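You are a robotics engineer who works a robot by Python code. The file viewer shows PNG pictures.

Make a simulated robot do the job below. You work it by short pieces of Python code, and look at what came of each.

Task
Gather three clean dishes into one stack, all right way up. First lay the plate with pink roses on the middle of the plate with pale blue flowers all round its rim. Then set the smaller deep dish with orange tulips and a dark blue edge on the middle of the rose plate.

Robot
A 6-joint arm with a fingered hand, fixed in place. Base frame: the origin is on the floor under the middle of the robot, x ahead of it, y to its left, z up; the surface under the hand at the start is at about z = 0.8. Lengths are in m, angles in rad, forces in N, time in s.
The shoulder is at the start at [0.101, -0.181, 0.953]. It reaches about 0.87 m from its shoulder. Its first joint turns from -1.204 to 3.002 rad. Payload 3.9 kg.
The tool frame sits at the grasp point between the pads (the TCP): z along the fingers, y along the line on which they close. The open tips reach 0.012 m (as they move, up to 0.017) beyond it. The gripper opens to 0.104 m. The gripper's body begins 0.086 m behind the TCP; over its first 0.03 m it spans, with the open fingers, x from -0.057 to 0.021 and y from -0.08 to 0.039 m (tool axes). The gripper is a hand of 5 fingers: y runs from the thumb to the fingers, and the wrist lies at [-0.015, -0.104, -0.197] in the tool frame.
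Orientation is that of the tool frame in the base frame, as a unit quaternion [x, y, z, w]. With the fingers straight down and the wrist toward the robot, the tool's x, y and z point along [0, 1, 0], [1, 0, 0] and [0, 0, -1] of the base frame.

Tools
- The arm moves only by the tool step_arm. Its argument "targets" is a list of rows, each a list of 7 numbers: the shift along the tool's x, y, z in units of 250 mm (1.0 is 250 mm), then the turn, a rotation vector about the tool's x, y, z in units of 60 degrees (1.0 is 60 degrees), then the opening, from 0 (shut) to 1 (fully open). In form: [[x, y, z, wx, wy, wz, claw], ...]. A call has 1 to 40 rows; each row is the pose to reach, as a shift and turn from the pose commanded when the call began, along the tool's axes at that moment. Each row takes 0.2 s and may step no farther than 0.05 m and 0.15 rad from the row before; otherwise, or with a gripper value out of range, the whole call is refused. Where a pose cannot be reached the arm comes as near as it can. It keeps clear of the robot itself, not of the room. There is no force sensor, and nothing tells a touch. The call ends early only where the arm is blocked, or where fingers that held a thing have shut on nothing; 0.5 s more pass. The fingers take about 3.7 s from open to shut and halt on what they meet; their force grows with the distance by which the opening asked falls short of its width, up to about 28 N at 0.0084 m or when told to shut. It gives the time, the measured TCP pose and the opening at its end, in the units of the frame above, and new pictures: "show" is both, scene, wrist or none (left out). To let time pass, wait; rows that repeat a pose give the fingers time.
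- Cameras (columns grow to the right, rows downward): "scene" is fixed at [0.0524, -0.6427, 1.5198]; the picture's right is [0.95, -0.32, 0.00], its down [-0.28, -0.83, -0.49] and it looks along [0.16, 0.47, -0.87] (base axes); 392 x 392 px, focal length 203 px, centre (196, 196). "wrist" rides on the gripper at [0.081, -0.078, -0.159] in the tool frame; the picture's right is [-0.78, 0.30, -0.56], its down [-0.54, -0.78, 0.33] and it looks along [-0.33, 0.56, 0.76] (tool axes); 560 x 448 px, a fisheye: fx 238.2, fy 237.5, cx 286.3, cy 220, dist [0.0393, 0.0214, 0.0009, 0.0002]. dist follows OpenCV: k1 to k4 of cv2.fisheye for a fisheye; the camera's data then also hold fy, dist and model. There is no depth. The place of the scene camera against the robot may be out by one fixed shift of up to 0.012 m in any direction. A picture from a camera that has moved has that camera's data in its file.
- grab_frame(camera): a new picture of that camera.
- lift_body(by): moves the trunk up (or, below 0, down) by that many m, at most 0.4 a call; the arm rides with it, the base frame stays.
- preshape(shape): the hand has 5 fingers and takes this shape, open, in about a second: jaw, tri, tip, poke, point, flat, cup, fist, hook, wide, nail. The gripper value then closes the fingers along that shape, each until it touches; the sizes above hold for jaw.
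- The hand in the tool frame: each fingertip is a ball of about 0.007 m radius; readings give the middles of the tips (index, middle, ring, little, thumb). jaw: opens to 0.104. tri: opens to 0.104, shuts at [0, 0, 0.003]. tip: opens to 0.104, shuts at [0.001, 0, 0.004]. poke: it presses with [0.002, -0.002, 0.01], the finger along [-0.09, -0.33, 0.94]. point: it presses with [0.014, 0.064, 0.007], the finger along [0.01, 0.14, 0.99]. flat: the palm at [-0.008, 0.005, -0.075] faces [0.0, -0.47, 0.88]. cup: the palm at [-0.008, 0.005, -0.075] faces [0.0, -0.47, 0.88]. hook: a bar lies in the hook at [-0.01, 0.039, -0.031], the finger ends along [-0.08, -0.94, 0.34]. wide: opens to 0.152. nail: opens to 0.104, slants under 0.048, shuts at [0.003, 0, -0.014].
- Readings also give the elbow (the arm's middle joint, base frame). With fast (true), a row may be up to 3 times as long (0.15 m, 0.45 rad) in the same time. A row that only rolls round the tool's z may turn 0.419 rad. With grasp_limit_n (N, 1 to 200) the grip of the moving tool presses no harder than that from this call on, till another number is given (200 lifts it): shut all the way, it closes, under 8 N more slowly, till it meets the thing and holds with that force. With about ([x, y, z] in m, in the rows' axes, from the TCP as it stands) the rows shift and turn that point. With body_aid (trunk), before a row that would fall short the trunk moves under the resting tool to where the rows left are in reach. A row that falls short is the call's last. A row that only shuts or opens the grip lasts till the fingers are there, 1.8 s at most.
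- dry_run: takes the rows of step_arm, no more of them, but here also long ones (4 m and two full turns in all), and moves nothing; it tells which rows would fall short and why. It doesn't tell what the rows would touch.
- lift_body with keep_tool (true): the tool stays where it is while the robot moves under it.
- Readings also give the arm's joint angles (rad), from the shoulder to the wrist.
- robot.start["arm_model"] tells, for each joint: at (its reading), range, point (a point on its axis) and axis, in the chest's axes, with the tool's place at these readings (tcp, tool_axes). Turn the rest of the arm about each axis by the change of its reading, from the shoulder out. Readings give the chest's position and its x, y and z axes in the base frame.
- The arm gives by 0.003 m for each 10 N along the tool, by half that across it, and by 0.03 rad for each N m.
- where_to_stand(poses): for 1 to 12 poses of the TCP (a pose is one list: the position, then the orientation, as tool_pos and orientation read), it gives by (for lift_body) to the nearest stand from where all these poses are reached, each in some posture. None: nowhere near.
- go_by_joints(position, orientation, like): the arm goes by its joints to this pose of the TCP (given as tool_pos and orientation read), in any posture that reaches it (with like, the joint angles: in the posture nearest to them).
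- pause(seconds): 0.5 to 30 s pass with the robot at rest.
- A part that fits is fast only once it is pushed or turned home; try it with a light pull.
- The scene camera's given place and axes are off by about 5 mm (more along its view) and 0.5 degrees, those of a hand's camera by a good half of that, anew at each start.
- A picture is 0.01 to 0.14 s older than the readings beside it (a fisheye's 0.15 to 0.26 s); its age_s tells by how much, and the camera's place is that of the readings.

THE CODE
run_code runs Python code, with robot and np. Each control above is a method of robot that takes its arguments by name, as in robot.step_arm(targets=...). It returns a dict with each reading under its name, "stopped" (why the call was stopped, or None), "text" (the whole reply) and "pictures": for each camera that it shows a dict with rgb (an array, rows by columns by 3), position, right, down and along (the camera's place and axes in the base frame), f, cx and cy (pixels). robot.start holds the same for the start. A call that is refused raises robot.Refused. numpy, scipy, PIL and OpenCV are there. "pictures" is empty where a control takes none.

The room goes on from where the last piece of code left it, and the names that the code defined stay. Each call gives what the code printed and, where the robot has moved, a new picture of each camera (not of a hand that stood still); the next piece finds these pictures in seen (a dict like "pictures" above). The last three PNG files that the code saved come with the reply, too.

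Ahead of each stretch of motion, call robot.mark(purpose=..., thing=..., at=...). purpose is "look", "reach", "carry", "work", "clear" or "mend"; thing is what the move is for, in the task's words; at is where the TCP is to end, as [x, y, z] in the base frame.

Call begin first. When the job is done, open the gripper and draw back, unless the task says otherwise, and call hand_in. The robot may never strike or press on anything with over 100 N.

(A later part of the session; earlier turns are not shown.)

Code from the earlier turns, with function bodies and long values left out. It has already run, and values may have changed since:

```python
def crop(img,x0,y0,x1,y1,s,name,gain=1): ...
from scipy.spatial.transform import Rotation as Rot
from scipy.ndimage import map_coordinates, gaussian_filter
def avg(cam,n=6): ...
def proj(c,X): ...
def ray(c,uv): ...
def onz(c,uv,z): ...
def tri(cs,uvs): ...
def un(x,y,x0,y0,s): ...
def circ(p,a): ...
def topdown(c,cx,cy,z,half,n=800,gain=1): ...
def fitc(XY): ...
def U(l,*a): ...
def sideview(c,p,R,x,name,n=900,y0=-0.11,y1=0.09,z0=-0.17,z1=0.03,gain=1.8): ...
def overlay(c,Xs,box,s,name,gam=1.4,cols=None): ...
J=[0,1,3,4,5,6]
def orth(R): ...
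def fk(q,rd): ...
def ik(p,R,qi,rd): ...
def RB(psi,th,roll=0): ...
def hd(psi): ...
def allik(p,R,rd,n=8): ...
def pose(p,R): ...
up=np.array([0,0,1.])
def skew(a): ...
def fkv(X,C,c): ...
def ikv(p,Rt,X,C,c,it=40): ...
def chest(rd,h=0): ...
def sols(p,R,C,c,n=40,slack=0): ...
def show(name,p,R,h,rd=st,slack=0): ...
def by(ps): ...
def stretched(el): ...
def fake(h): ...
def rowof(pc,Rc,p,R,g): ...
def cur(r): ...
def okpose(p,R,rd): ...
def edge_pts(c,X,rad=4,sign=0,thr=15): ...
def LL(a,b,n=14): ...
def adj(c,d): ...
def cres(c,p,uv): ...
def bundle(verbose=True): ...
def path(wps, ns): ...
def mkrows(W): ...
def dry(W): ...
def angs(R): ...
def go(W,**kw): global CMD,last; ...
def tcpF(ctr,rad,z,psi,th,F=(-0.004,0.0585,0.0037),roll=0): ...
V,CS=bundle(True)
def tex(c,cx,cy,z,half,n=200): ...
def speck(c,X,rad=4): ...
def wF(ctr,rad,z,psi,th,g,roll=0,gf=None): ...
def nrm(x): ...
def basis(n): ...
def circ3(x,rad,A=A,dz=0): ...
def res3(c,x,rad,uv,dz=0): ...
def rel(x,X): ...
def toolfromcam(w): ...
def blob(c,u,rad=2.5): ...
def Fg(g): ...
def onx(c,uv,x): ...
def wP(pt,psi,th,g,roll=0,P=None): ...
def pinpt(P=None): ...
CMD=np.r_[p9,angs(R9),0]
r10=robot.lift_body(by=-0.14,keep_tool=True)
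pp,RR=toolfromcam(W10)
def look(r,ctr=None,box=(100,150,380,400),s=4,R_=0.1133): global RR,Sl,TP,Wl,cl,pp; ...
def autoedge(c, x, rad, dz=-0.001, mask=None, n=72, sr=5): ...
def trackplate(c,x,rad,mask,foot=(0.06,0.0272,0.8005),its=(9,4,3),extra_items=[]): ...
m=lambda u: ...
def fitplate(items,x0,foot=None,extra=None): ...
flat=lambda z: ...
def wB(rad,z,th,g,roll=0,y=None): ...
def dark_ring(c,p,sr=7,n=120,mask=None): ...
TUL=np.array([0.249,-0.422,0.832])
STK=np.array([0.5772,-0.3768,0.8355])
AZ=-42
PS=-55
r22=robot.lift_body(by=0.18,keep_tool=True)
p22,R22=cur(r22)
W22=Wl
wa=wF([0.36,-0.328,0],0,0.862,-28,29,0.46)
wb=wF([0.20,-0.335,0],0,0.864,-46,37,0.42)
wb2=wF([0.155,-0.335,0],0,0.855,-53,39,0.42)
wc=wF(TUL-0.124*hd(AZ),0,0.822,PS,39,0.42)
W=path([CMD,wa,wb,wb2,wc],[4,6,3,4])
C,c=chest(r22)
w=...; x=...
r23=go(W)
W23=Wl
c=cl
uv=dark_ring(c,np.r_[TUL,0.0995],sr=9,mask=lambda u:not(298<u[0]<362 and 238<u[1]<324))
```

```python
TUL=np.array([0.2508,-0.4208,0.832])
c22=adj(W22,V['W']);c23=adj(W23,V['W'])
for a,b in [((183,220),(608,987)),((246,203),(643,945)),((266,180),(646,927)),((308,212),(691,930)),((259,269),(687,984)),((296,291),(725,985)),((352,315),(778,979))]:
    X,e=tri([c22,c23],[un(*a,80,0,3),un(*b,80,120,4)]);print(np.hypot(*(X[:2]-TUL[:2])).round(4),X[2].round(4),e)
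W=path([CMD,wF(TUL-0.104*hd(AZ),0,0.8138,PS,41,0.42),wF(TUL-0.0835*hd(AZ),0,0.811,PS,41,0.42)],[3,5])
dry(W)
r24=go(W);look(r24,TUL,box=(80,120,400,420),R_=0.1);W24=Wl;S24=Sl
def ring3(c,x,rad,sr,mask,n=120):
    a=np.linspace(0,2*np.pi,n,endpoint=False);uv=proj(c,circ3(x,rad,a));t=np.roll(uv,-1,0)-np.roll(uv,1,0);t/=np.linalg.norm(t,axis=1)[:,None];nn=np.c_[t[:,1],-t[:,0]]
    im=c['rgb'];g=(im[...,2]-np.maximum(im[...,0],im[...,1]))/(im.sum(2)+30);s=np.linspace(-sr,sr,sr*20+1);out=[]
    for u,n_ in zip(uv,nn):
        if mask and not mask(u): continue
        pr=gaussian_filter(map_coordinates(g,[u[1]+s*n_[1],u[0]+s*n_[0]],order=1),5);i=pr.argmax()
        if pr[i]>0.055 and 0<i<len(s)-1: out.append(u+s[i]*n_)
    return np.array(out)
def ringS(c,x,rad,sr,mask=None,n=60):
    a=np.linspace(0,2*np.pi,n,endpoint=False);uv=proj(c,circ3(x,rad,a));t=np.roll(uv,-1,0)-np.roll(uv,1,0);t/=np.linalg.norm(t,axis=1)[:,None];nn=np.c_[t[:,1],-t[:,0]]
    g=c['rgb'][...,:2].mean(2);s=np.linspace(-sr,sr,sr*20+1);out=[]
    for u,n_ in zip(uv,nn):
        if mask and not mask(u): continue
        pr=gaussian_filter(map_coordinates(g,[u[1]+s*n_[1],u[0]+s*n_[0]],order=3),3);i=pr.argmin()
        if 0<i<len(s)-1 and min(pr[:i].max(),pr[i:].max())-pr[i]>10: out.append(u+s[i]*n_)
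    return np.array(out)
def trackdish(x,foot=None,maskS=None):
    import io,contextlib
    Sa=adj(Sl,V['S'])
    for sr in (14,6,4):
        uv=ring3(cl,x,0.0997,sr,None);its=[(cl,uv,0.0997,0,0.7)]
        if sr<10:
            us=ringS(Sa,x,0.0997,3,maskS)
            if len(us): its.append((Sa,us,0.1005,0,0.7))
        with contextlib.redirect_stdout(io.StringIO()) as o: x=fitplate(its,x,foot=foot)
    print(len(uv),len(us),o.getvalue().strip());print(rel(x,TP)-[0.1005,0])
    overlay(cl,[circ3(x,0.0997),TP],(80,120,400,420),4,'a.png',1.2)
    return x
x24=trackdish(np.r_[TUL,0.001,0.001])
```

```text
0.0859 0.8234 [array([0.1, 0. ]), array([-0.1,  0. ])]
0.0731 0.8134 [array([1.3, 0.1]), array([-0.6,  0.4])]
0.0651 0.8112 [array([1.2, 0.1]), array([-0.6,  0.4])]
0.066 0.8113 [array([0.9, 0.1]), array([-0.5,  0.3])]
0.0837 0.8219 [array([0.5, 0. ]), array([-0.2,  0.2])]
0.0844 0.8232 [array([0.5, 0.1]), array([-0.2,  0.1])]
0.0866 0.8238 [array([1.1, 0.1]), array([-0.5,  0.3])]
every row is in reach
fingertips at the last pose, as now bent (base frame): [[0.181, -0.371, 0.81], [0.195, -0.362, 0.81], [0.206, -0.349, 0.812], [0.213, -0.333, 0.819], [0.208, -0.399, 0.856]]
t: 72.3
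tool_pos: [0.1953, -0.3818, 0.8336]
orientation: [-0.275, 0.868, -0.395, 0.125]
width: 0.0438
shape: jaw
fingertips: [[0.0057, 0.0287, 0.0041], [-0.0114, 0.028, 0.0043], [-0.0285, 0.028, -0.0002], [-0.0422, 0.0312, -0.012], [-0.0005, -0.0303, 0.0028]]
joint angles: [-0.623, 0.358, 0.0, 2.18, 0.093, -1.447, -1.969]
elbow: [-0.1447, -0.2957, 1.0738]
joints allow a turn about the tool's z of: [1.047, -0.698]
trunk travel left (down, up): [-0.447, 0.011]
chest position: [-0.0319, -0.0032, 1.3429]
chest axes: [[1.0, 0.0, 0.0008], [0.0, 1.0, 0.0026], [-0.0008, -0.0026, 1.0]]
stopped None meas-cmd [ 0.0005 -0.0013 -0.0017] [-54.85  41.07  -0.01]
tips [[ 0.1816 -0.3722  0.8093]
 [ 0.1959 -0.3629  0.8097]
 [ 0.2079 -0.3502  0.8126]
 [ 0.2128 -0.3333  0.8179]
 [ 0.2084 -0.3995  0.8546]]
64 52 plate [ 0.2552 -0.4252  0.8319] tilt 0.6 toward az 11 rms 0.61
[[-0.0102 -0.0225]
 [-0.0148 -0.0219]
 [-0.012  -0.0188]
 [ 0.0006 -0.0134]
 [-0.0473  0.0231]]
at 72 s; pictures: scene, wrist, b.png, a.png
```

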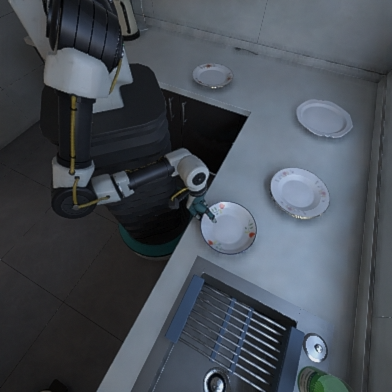

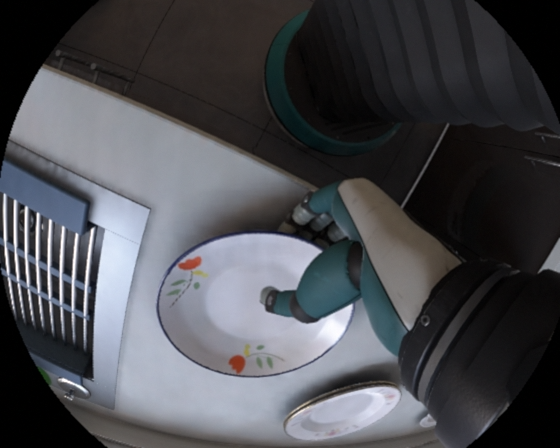

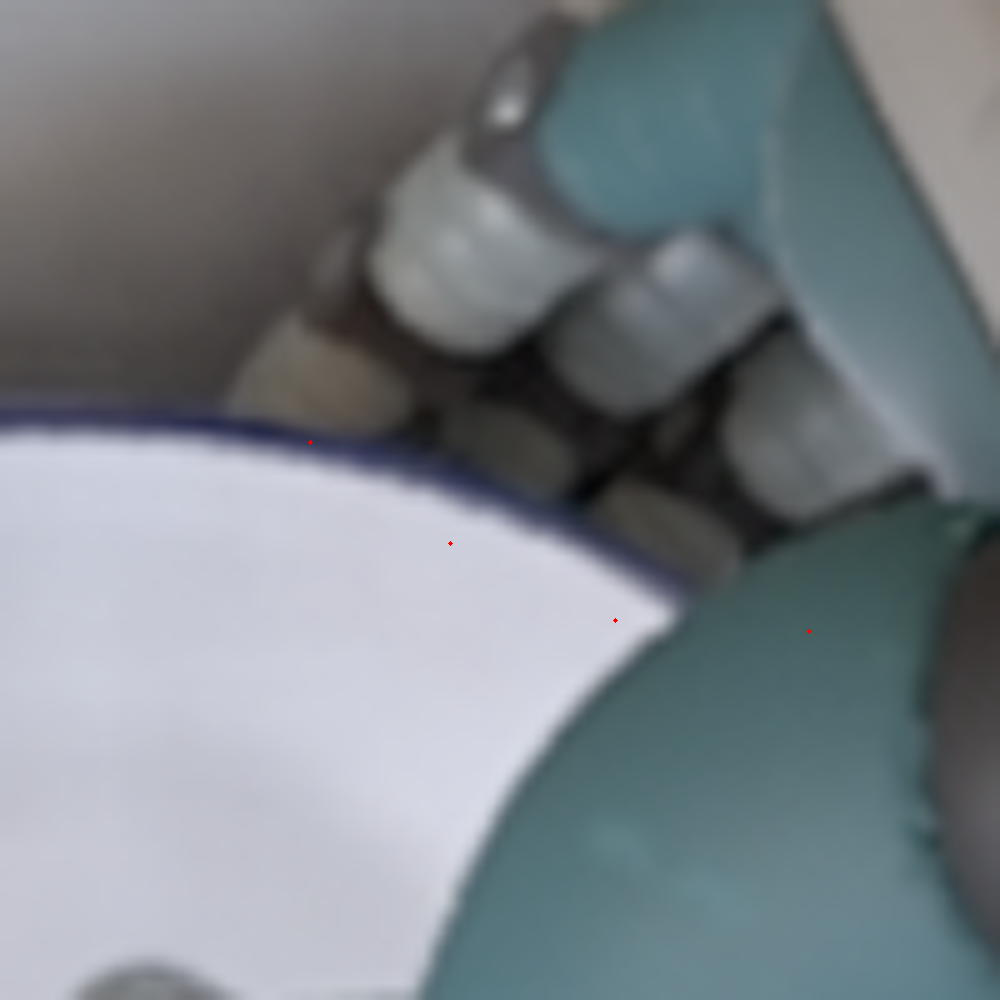

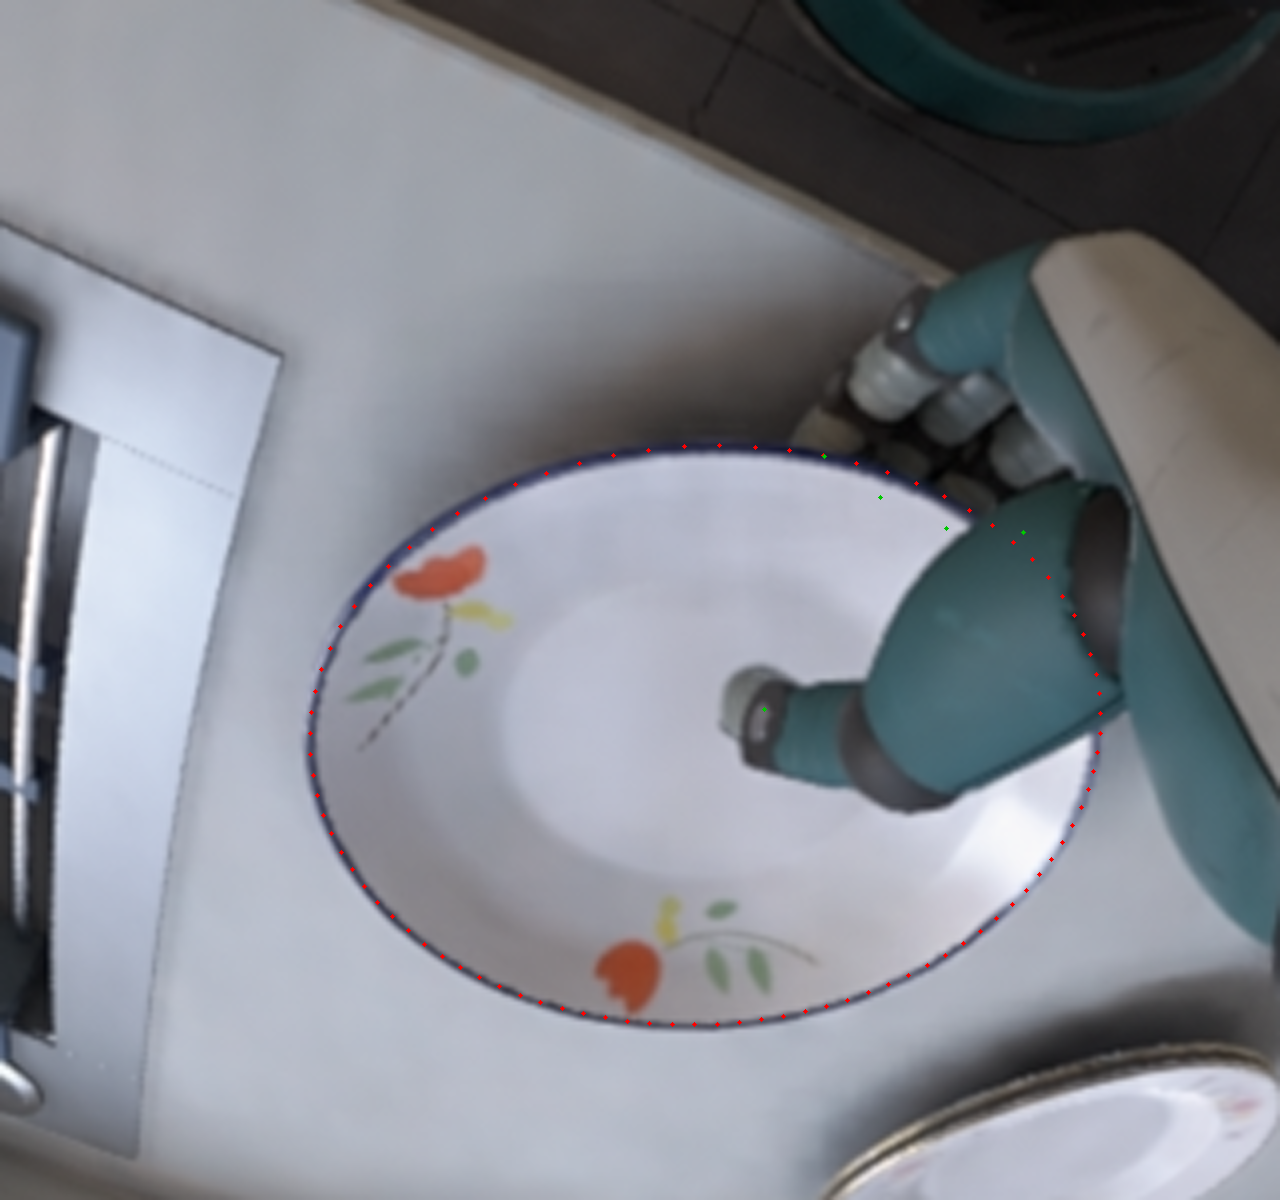

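```python
PRg=np.array([-0.028,0.029,0.0])
t=pinpt(PRg)
wa=wP(t+0.0045*up+0.0005*hd(-50),PS+1,40.5,0.42,4,PRg)
wb=wP(t+0.009*up+0.0015*hd(-50),-43,39,0.42,6,PRg)
Wk=list(path([CMD,wa,wb],[2,5]))
t2=wb[:3]+RB(*wb[3:6])@np.array([-0.003,0.0285,0.0042]);print(t2)
for s in np.linspace(0,1,10)[1:]:
    g=0.42-0.38*s;y=max(0.0075+0.051*g,0.012)
    Wk.append(wP(t2+0.0065*s*hd(-42)+(0.828-t2[2])*s**0.85*up,-43,39-5*s,g,6-6*s,(-0.003,y,0.004)))
for i in range(2): Wk.append(np.r_[Wk[-1][:6],0])
W=np.array(Wk);dry(W)
for w in W[:7]: print((np.array(r24['fingertips'])@RB(*w[3:6]).T+w[:3])[:4,2])
robot.mark(purpose='reach',thing='deep dish with orange tulips',at=[float(v) for v in W[-1,:3]])
if 'every row' in robot.dry_run(targets=mkrows(W))['text']:
    r25=go(W);look(r25);W25=Wl;S25=Sl
    x25=trackdish(np.r_[x24[:2]+0.005*hd(-42)[:2],0.84,0.11,-0.1])
    overlay(adj(Sl,V['S']),[circ3(x25,0.1005)],(160,160,280,270),8,'c.png',1.3)
```

```text
[ 0.1936 -0.3704  0.8175]
every row is in reach
fingertips at the last pose, as now bent (base frame): [[0.186, -0.375, 0.813], [0.198, -0.363, 0.814], [0.206, -0.348, 0.816], [0.208, -0.33, 0.821], [0.213, -0.393, 0.863]]
[0.8118 0.8127 0.8162 0.8219]
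[0.8131 0.8147 0.8188 0.825 ]
[0.814  0.8158 0.8201 0.8264]
[0.8149 0.8169 0.8213 0.8277]
[0.8157 0.8178 0.8224 0.8287]
[0.8163 0.8185 0.8231 0.8294]
[0.8165 0.8187 0.8233 0.8297]
t: 76.8
tool_pos: [0.2005, -0.3805, 0.8385]
orientation: [-0.351, 0.81, -0.43, 0.189]
width: 0.0087
shape: jaw
fingertips: [[0.0072, 0.0108, 0.0044], [-0.0112, 0.0131, 0.0029], [-0.0272, 0.012, -0.0028], [-0.0436, 0.0097, -0.0115], [0.0021, -0.0022, -0.0012]]
joint angles: [-0.71, 0.311, 0.0, 2.183, -0.044, -1.258, -2.15]
elbow: [-0.1735, -0.2812, 1.0863]
joints allow a turn about the tool's z of: [0.873, -0.698]
trunk travel left (down, up): [-0.447, 0.011]
chest position: [-0.0316, -0.004, 1.3435]
chest axes: [[1.0, 0.0, 0.0007], [0.0, 1.0, 0.0028], [-0.0007, -0.0028, 1.0]]
stopped None meas-cmd [ 0.0017 -0.0012 -0.0017] [-43.01  33.97   0.25]
tips [[ 0.1939 -0.3841  0.8271]
 [ 0.2046 -0.3689  0.8261]
 [ 0.2125 -0.3544  0.8302]
 [ 0.2193 -0.3384  0.8371]
 [ 0.1992 -0.3822  0.841 ]]
66 52 plate [ 0.2633 -0.4324  0.8394] tilt 7.0 toward az -63 rms 0.69
[[-0.0166 -0.0204]
 [-0.0149 -0.0225]
 [-0.0078 -0.0195]
 [ 0.0038 -0.0142]
 [-0.0182 -0.0065]]
at 77 s; pictures: scene, wrist, b.png, a.png, c.png
```

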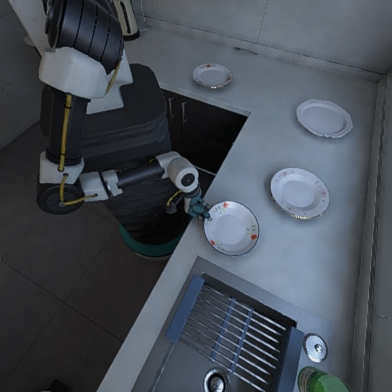

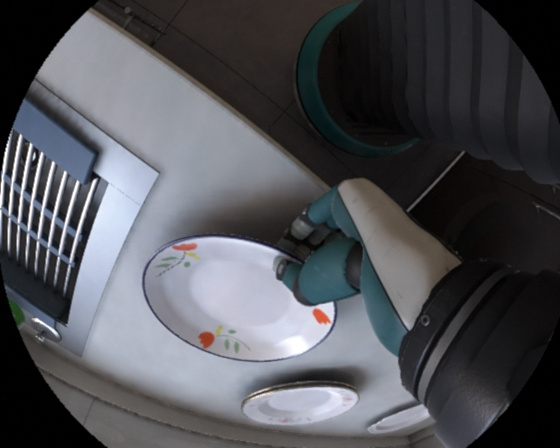

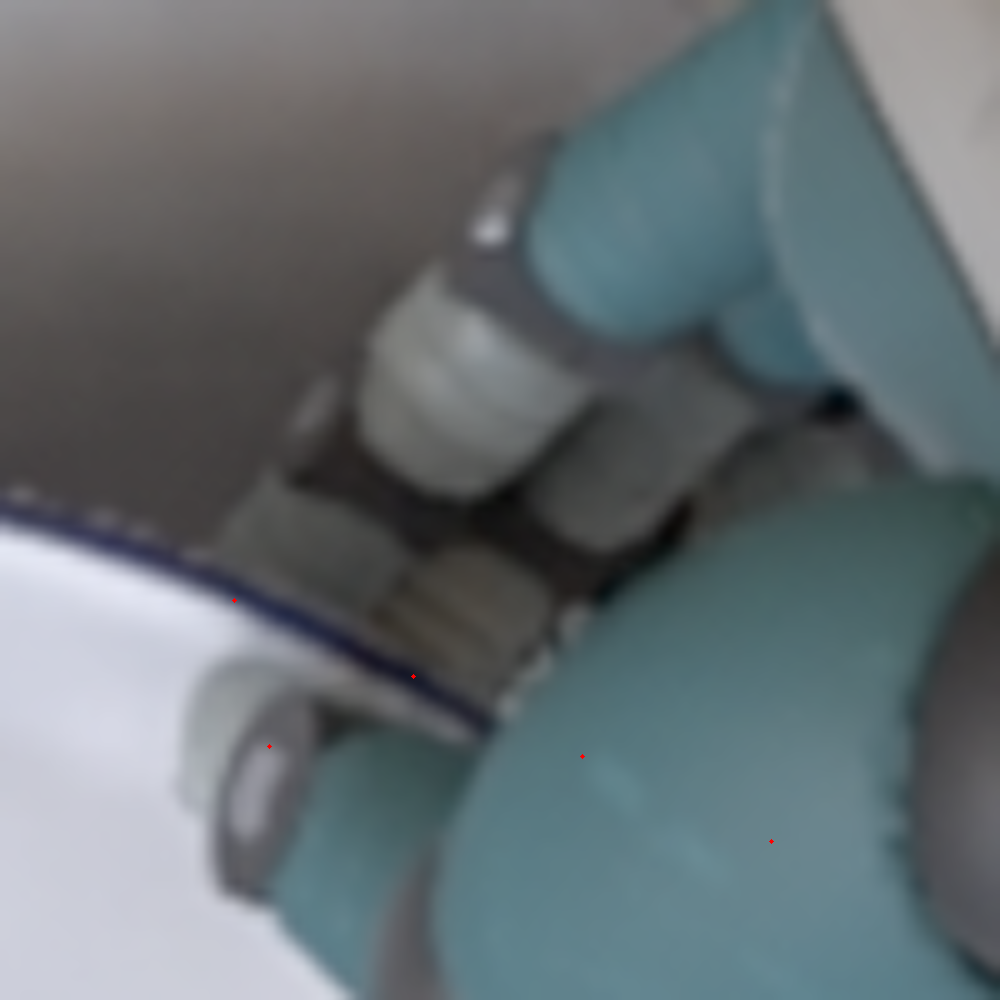

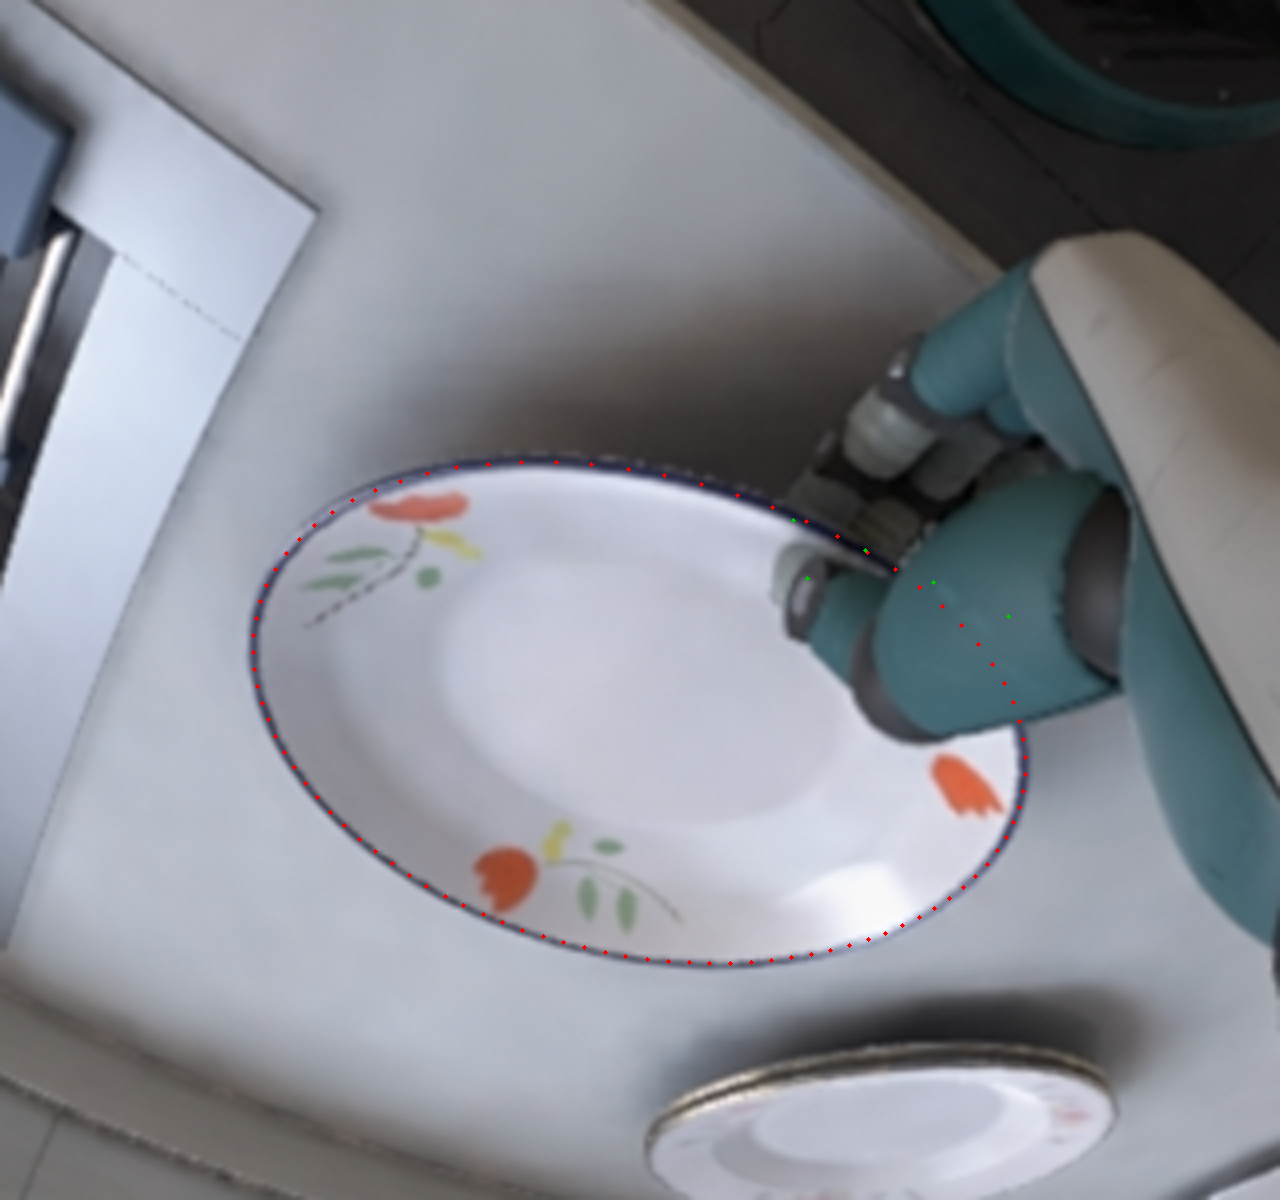

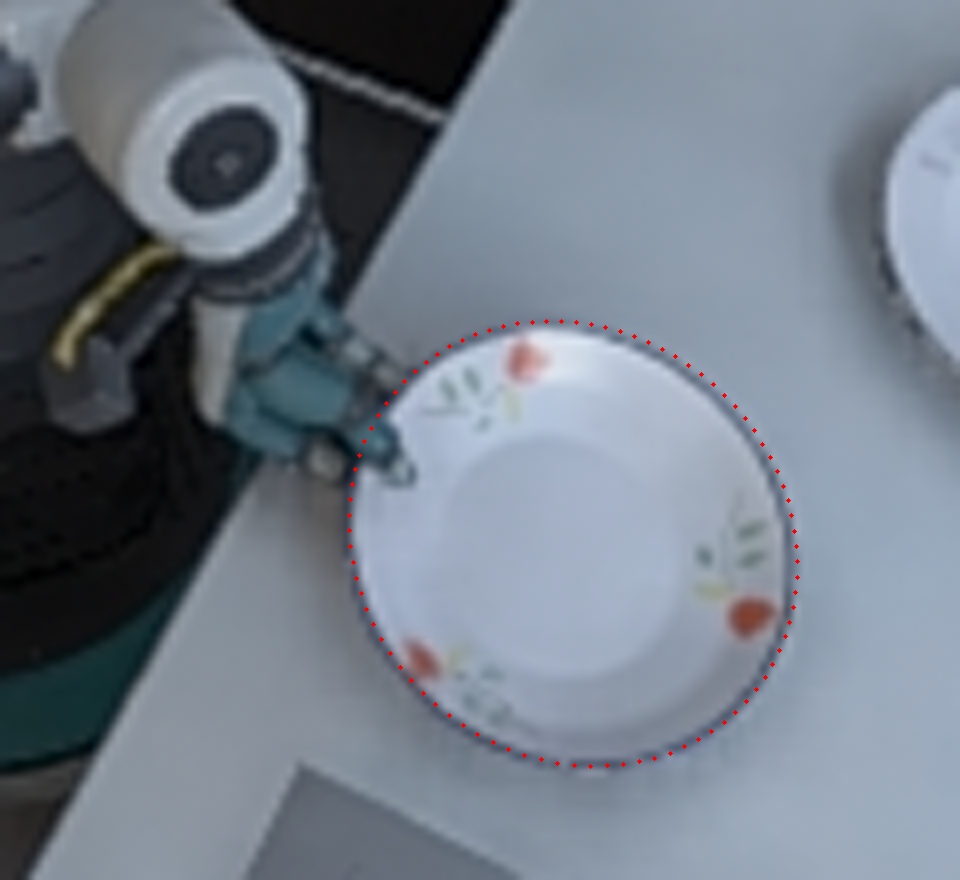

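```python
pt=pinpt()
robot.mark(purpose='carry',thing='deep dish with orange tulips',at=[float(v) for v in STK-0.078*hd(-22)+0.03*up])
W=path([CMD,wP(pt+0.010*up+0.002*hd(-20),-42,18,0,-1)],[7]);dry(W)
if 'every row' in robot.dry_run(targets=mkrows(W))['text']:
    loc=(RR.T@(x25[:3]-pp),RR.T@nrm(x25));print(loc)
    r26=go(W);look(r26);W26=Wl;S26=Sl
    Rd=Rot.from_rotvec([-0.14,0,0]).as_matrix();n=RR@Rd@loc[1]
    x26=trackdish(np.r_[RR@Rd@loc[0]+pp,n[:2]/n[2]]);print(RR.T@(x26[:3]-pp),RR.T@nrm(x26))
    overlay(adj(Sl,V['S']),[circ3(x26,0.1005)],(160,160,280,270),8,'c.png',1.3)
```

```text
every row is in reach
fingertips at the last pose, as now bent (base frame): [[0.195, -0.385, 0.839], [0.206, -0.37, 0.837], [0.213, -0.355, 0.839], [0.217, -0.337, 0.844], [0.198, -0.38, 0.853]]
(array([-0.0039, -0.0458,  0.0687]), array([ 0.0396, -0.8884, -0.4575]))
t: 78.7
tool_pos: [0.2005, -0.3786, 0.8497]
orientation: [-0.336, 0.736, -0.539, 0.234]
width: 0.0067
shape: jaw
fingertips: [[0.0124, 0.0066, 0.0026], [-0.0102, 0.012, 0.0034], [-0.0282, 0.0117, -0.0006], [-0.043, 0.0086, -0.0124], [0.0014, -0.0031, -0.0001]]
joint angles: [-0.777, 0.126, 0.0, 2.084, -0.456, -0.937, -2.107]
elbow: [-0.1969, -0.2227, 1.0896]
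joints allow a turn about the tool's z of: [0.524, -0.349]
trunk travel left (down, up): [-0.447, 0.011]
chest position: [-0.0317, -0.004, 1.3435]
chest axes: [[1.0, 0.0, 0.0007], [0.0, 1.0, 0.0029], [-0.0007, -0.0029, 1.0]]
stopped None meas-cmd [ 0.0012 -0.0002 -0.0012] [-41.66  18.02  -1.02]
tips [[ 0.1925 -0.3882  0.8428]
 [ 0.2068 -0.3708  0.8371]
 [ 0.216  -0.3549  0.8383]
 [ 0.2182 -0.3369  0.8446]
 [ 0.2003 -0.3802  0.8527]]
52 51 plate [ 0.2715 -0.4237  0.8602] tilt 4.9 toward az 63 rms 1.04
[[-0.0124 -0.0177]
 [-0.015  -0.0216]
 [-0.01   -0.0189]
 [ 0.0032 -0.0111]
 [-0.0154 -0.007 ]]
[-0.0138 -0.0364  0.077 ] [-0.0638 -0.9423 -0.3287]
at 79 s; pictures: scene, wrist, b.png, a.png, c.png
```

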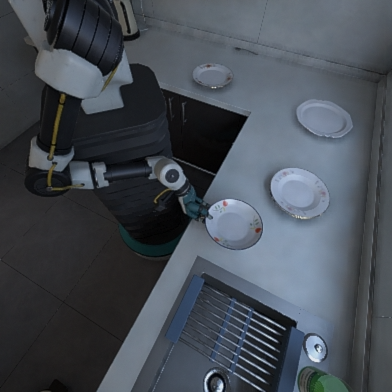

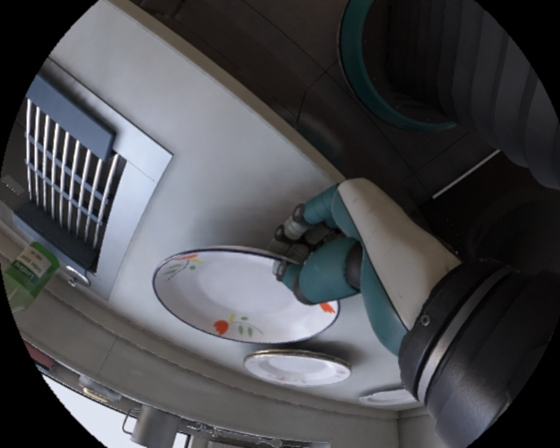

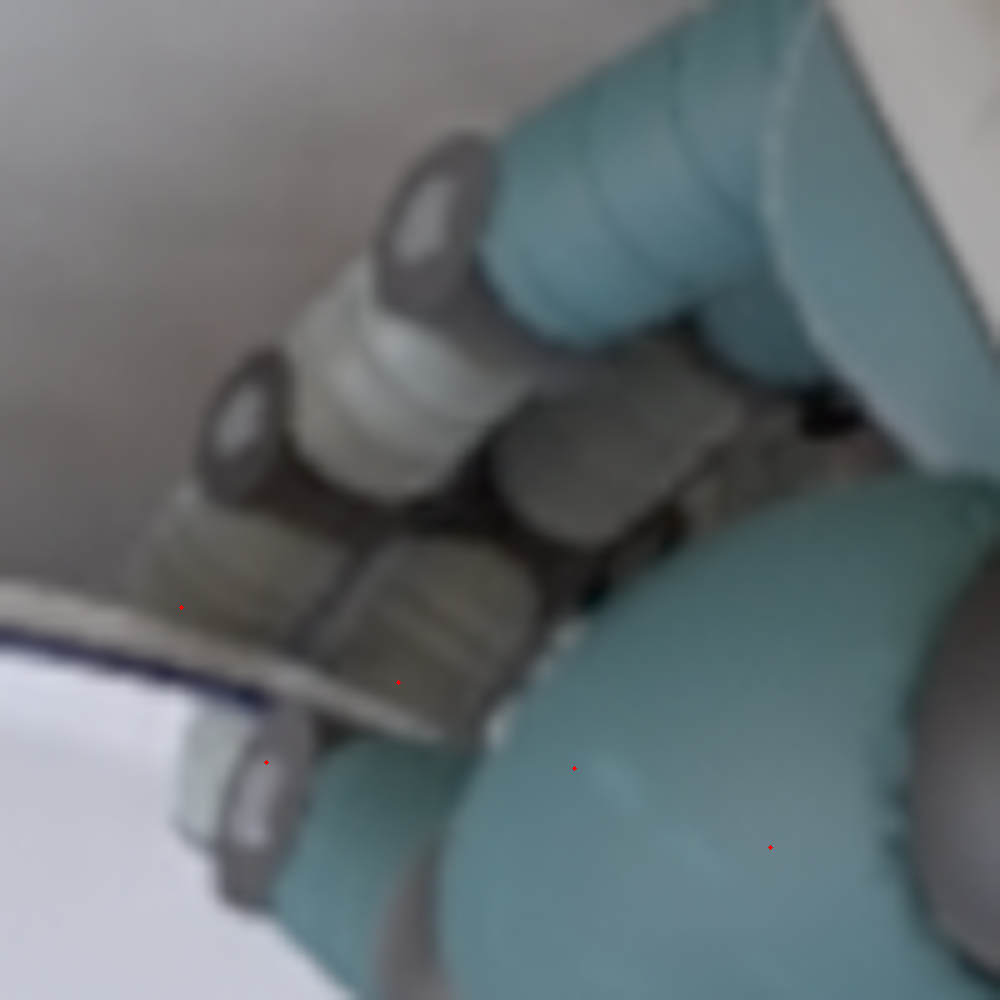

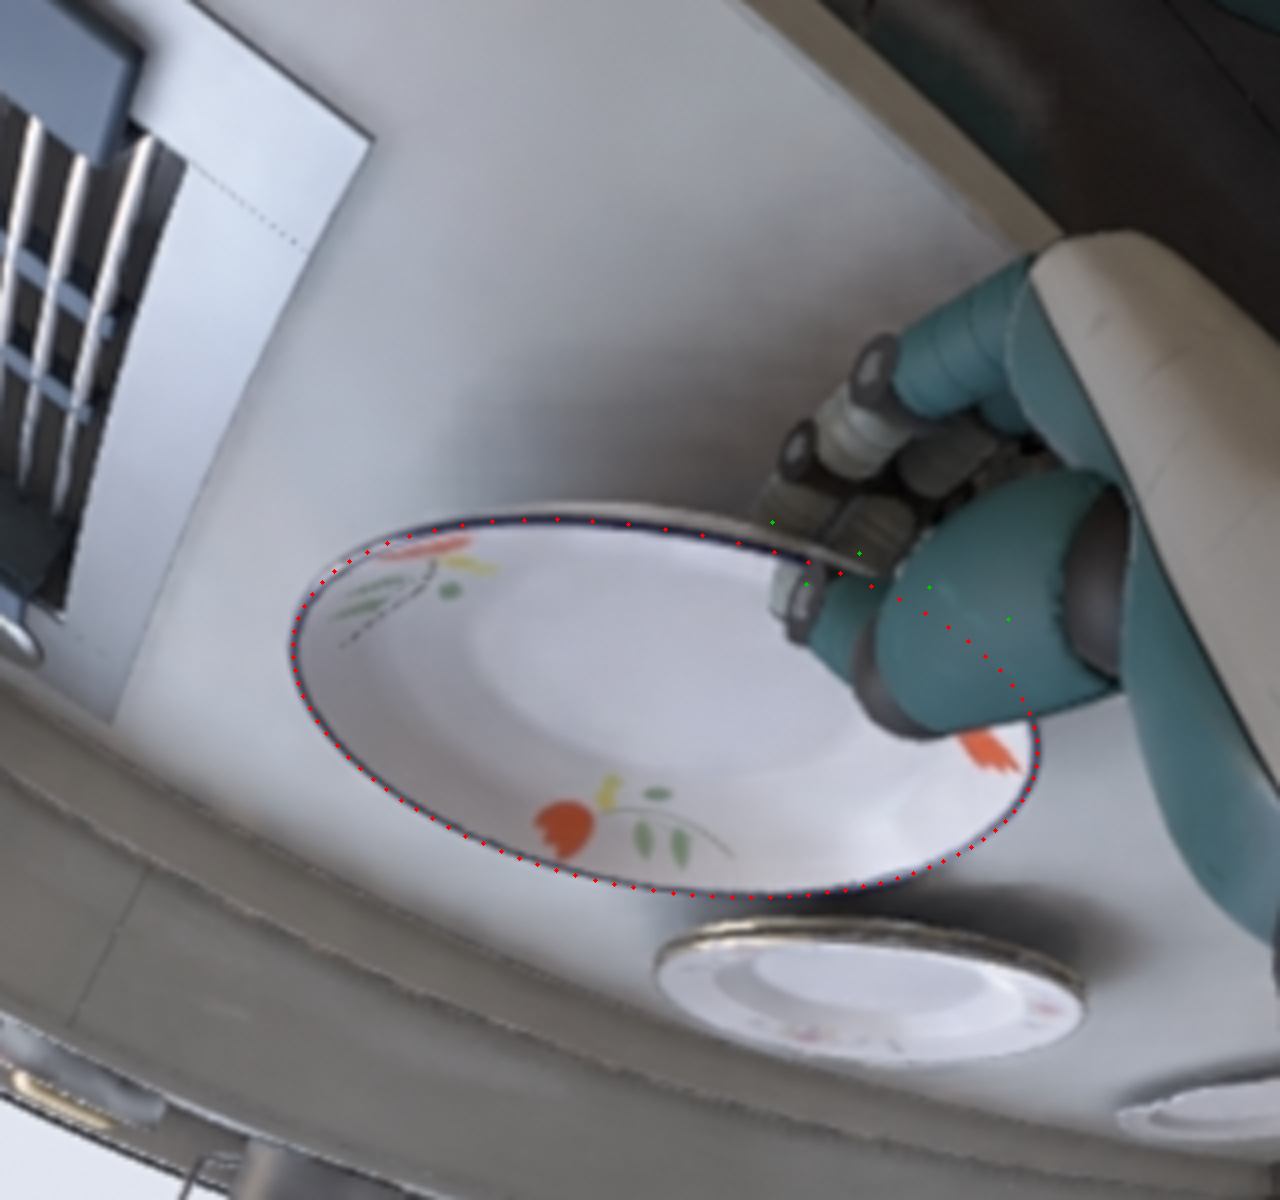

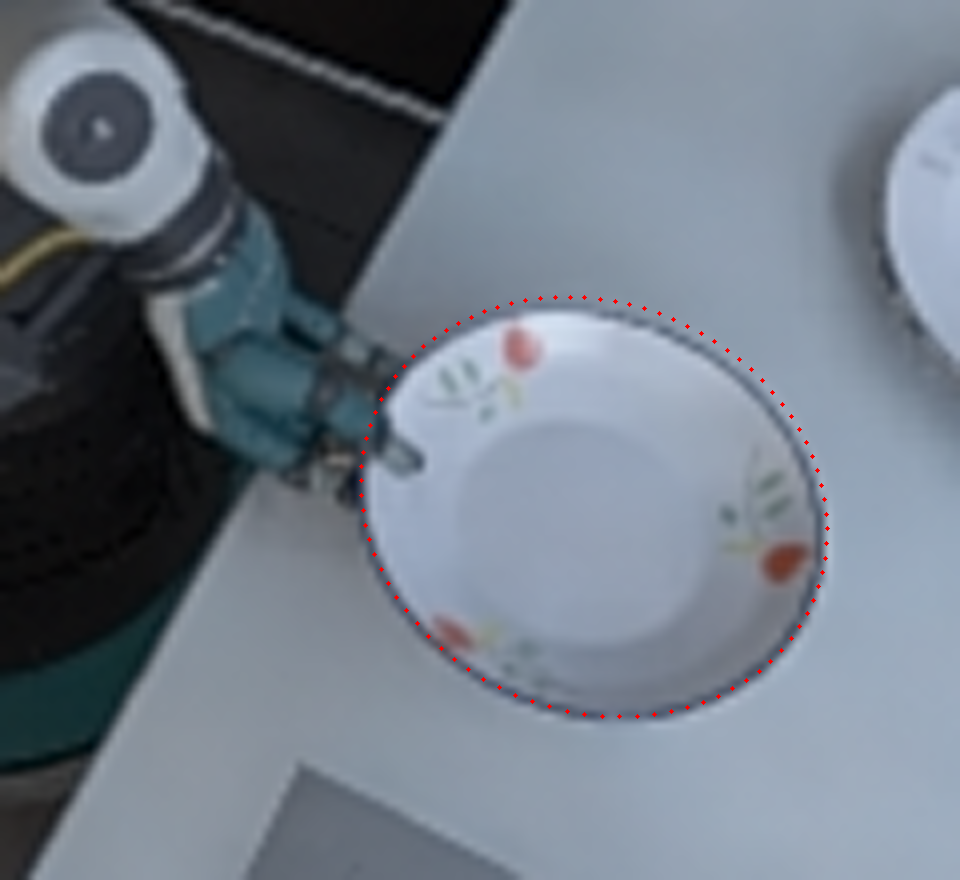

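```python
PB=-25;AH=-20.5
def wT(rad,z,th,g,roll=0,lat=0):
    return wP(np.r_[(STK+lat*hd(AH+90)-rad*hd(AH))[:2],z],PB,th,g,roll,(-0.002,max(0.0125,0.0075+0.051*g),0.0037))
wa=np.array([0.285,-0.378,0.880,-34,18,0,0])
wb=wT(0.105,0.883,20,0)
wc=wT(0.0765,0.862,30,0)
W=path([CMD,wa,wb,wc],[5,7,6])
t=robot.dry_run(targets=mkrows(W))['text'];print(t)
loc=(np.array([-0.009,-0.0364,0.077]),np.array([0,-0.944,-0.329]))
for w in W:
    R=RB(*w[3:6]);c=w[:3]+R@loc[0];n=R@loc[1];x=np.r_[c,n[:2]/n[2]]
    P_=np.vstack([circ3(x,0.057,dz=-0.0315),circ3(x,0.075,dz=-0.021),circ3(x,0.1,dz=-0.003)]);rr=np.hypot(*(P_[:,:2]-STK[:2]).T)
    top=np.where(rr<0.116,np.interp(rr,[0,0.062,0.081,0.113],[0.8175,0.8175,0.8285,0.836]),0.8005)
    kn=w[:3]+R@np.array([-0.011,0.047,-0.024])
    print(w[:5].round(3),'clear %.3f'%(P_[:,2]-top).min(),'knuckle r %.3f z %.3f'%(np.hypot(*(kn[:2]-STK[:2])),kn[2]-0.009))
if 'every row' in t:
    robot.mark(purpose='carry',thing='deep dish with orange tulips',at=[float(v) for v in wc[:3]])
    r27=go(W);look(r27);W27=Wl;S27=Sl
    n=RR@loc[1];x27=trackdish(np.r_[RR@loc[0]+pp,n[:2]/n[2]]);print(RR.T@(x27[:3]-pp),RR.T@nrm(x27))
    d=x27[:3]-0.0315*nrm(x27)-STK;print('foot offset',d@hd(AH),d@hd(AH+90),circ3(x27,0.057,dz=-0.0315)[:,2].min())
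    overlay(adj(Sl,V['S']),[circ3(x27,0.1005)],(240,140,345,230),10,'c.png',1.3)
```

```text
every row is in reach
fingertips at the last pose, as now bent (base frame): [[0.501, -0.365, 0.867], [0.509, -0.343, 0.863], [0.514, -0.326, 0.864], [0.513, -0.308, 0.874], [0.509, -0.355, 0.878]]
[  0.205  -0.378   0.853 -41.398  18.   ] clear 0.031 knuckle r 0.395 z 0.807
[  0.219  -0.378   0.86  -39.873  18.   ] clear 0.037 knuckle r 0.381 z 0.813
[  0.24   -0.378   0.867 -37.849  18.   ] clear 0.045 knuckle r 0.362 z 0.821
[  0.263  -0.378   0.875 -35.75   18.   ] clear 0.052 knuckle r 0.340 z 0.829
[  0.285  -0.378   0.88  -34.     18.   ] clear 0.058 knuckle r 0.318 z 0.834
[  0.31   -0.376   0.883 -32.448  18.05 ] clear 0.056 knuckle r 0.294 z 0.837
[  0.341  -0.371   0.887 -30.752  18.194] clear 0.030 knuckle r 0.265 z 0.840
[  0.376  -0.364   0.89  -29.053  18.422] clear 0.032 knuckle r 0.233 z 0.844
[  0.41   -0.356   0.892 -27.488  18.726] clear 0.034 knuckle r 0.201 z 0.846
[  0.441  -0.349   0.894 -26.199  19.097] clear 0.036 knuckle r 0.174 z 0.849
[  0.465  -0.344   0.896 -25.323  19.524] clear 0.042 knuckle r 0.154 z 0.850
[  0.479  -0.342   0.896 -25.     20.   ] clear 0.047 knuckle r 0.143 z 0.851
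[  0.486  -0.343   0.894 -25.     21.086] clear 0.049 knuckle r 0.136 z 0.850
[  0.493  -0.345   0.89  -25.     23.034] clear 0.041 knuckle r 0.130 z 0.848
[  0.499  -0.348   0.885 -25.     25.373] clear 0.030 knuckle r 0.125 z 0.844
[  0.504  -0.35    0.88  -25.     27.628] clear 0.018 knuckle r 0.121 z 0.841
[  0.506  -0.352   0.876 -25.     29.328] clear 0.008 knuckle r 0.118 z 0.838
[  0.507  -0.353   0.875 -25.     30.   ] clear 0.004 knuckle r 0.118 z 0.837
t: 82.7
tool_pos: [0.5099, -0.3538, 0.8758]
orientation: [-0.464, 0.727, -0.43, 0.268]
width: 0.0028
shape: jaw
fingertips: [[0.0017, 0.0106, 0.0034], [-0.0097, -0.0002, -0.0004], [-0.0271, 0.0044, -0.0021], [-0.0426, 0.0062, -0.0117], [0.015, 0.0106, -0.0048]]
joint angles: [0.201, 0.115, 0.0, 1.555, -0.072, -1.381, -2.705]
elbow: [0.1054, -0.2215, 1.0296]
joints allow a turn about the tool's z of: [2.094, -0.349]
trunk travel left (down, up): [-0.447, 0.011]
chest position: [-0.0302, -0.0022, 1.3413]
chest axes: [[1.0, 0.0001, -0.001], [-0.0001, 1.0, 0.0022], [0.001, -0.0022, 1.0]]
stopped None meas-cmd [ 0.0024 -0.0007  0.0011] [-25.22  29.13  -0.54]
tips [[ 0.5072 -0.3545  0.8649]
 [ 0.5138 -0.3449  0.8761]
 [ 0.5178 -0.3276  0.8727]
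 [ 0.5161 -0.3096  0.8757]
 [ 0.495  -0.3634  0.869 ]]
31 16 plate [ 0.4979 -0.3875  0.8818] tilt 18.7 toward az 38 rms 1.46
[[-0.0635 -0.0084]
 [-0.0557  0.0057]
 [-0.0378  0.0069]
 [-0.022   0.0128]
 [-0.0748 -0.0093]]
[ 0.0349 -0.0076 -0.0002] [-0.2752 -0.9006 -0.3366]
foot offset -0.07587872831592424 -0.04638297877012576 0.8336722495076069
at 83 s; pictures: scene, wrist, b.png, a.png, c.png
```

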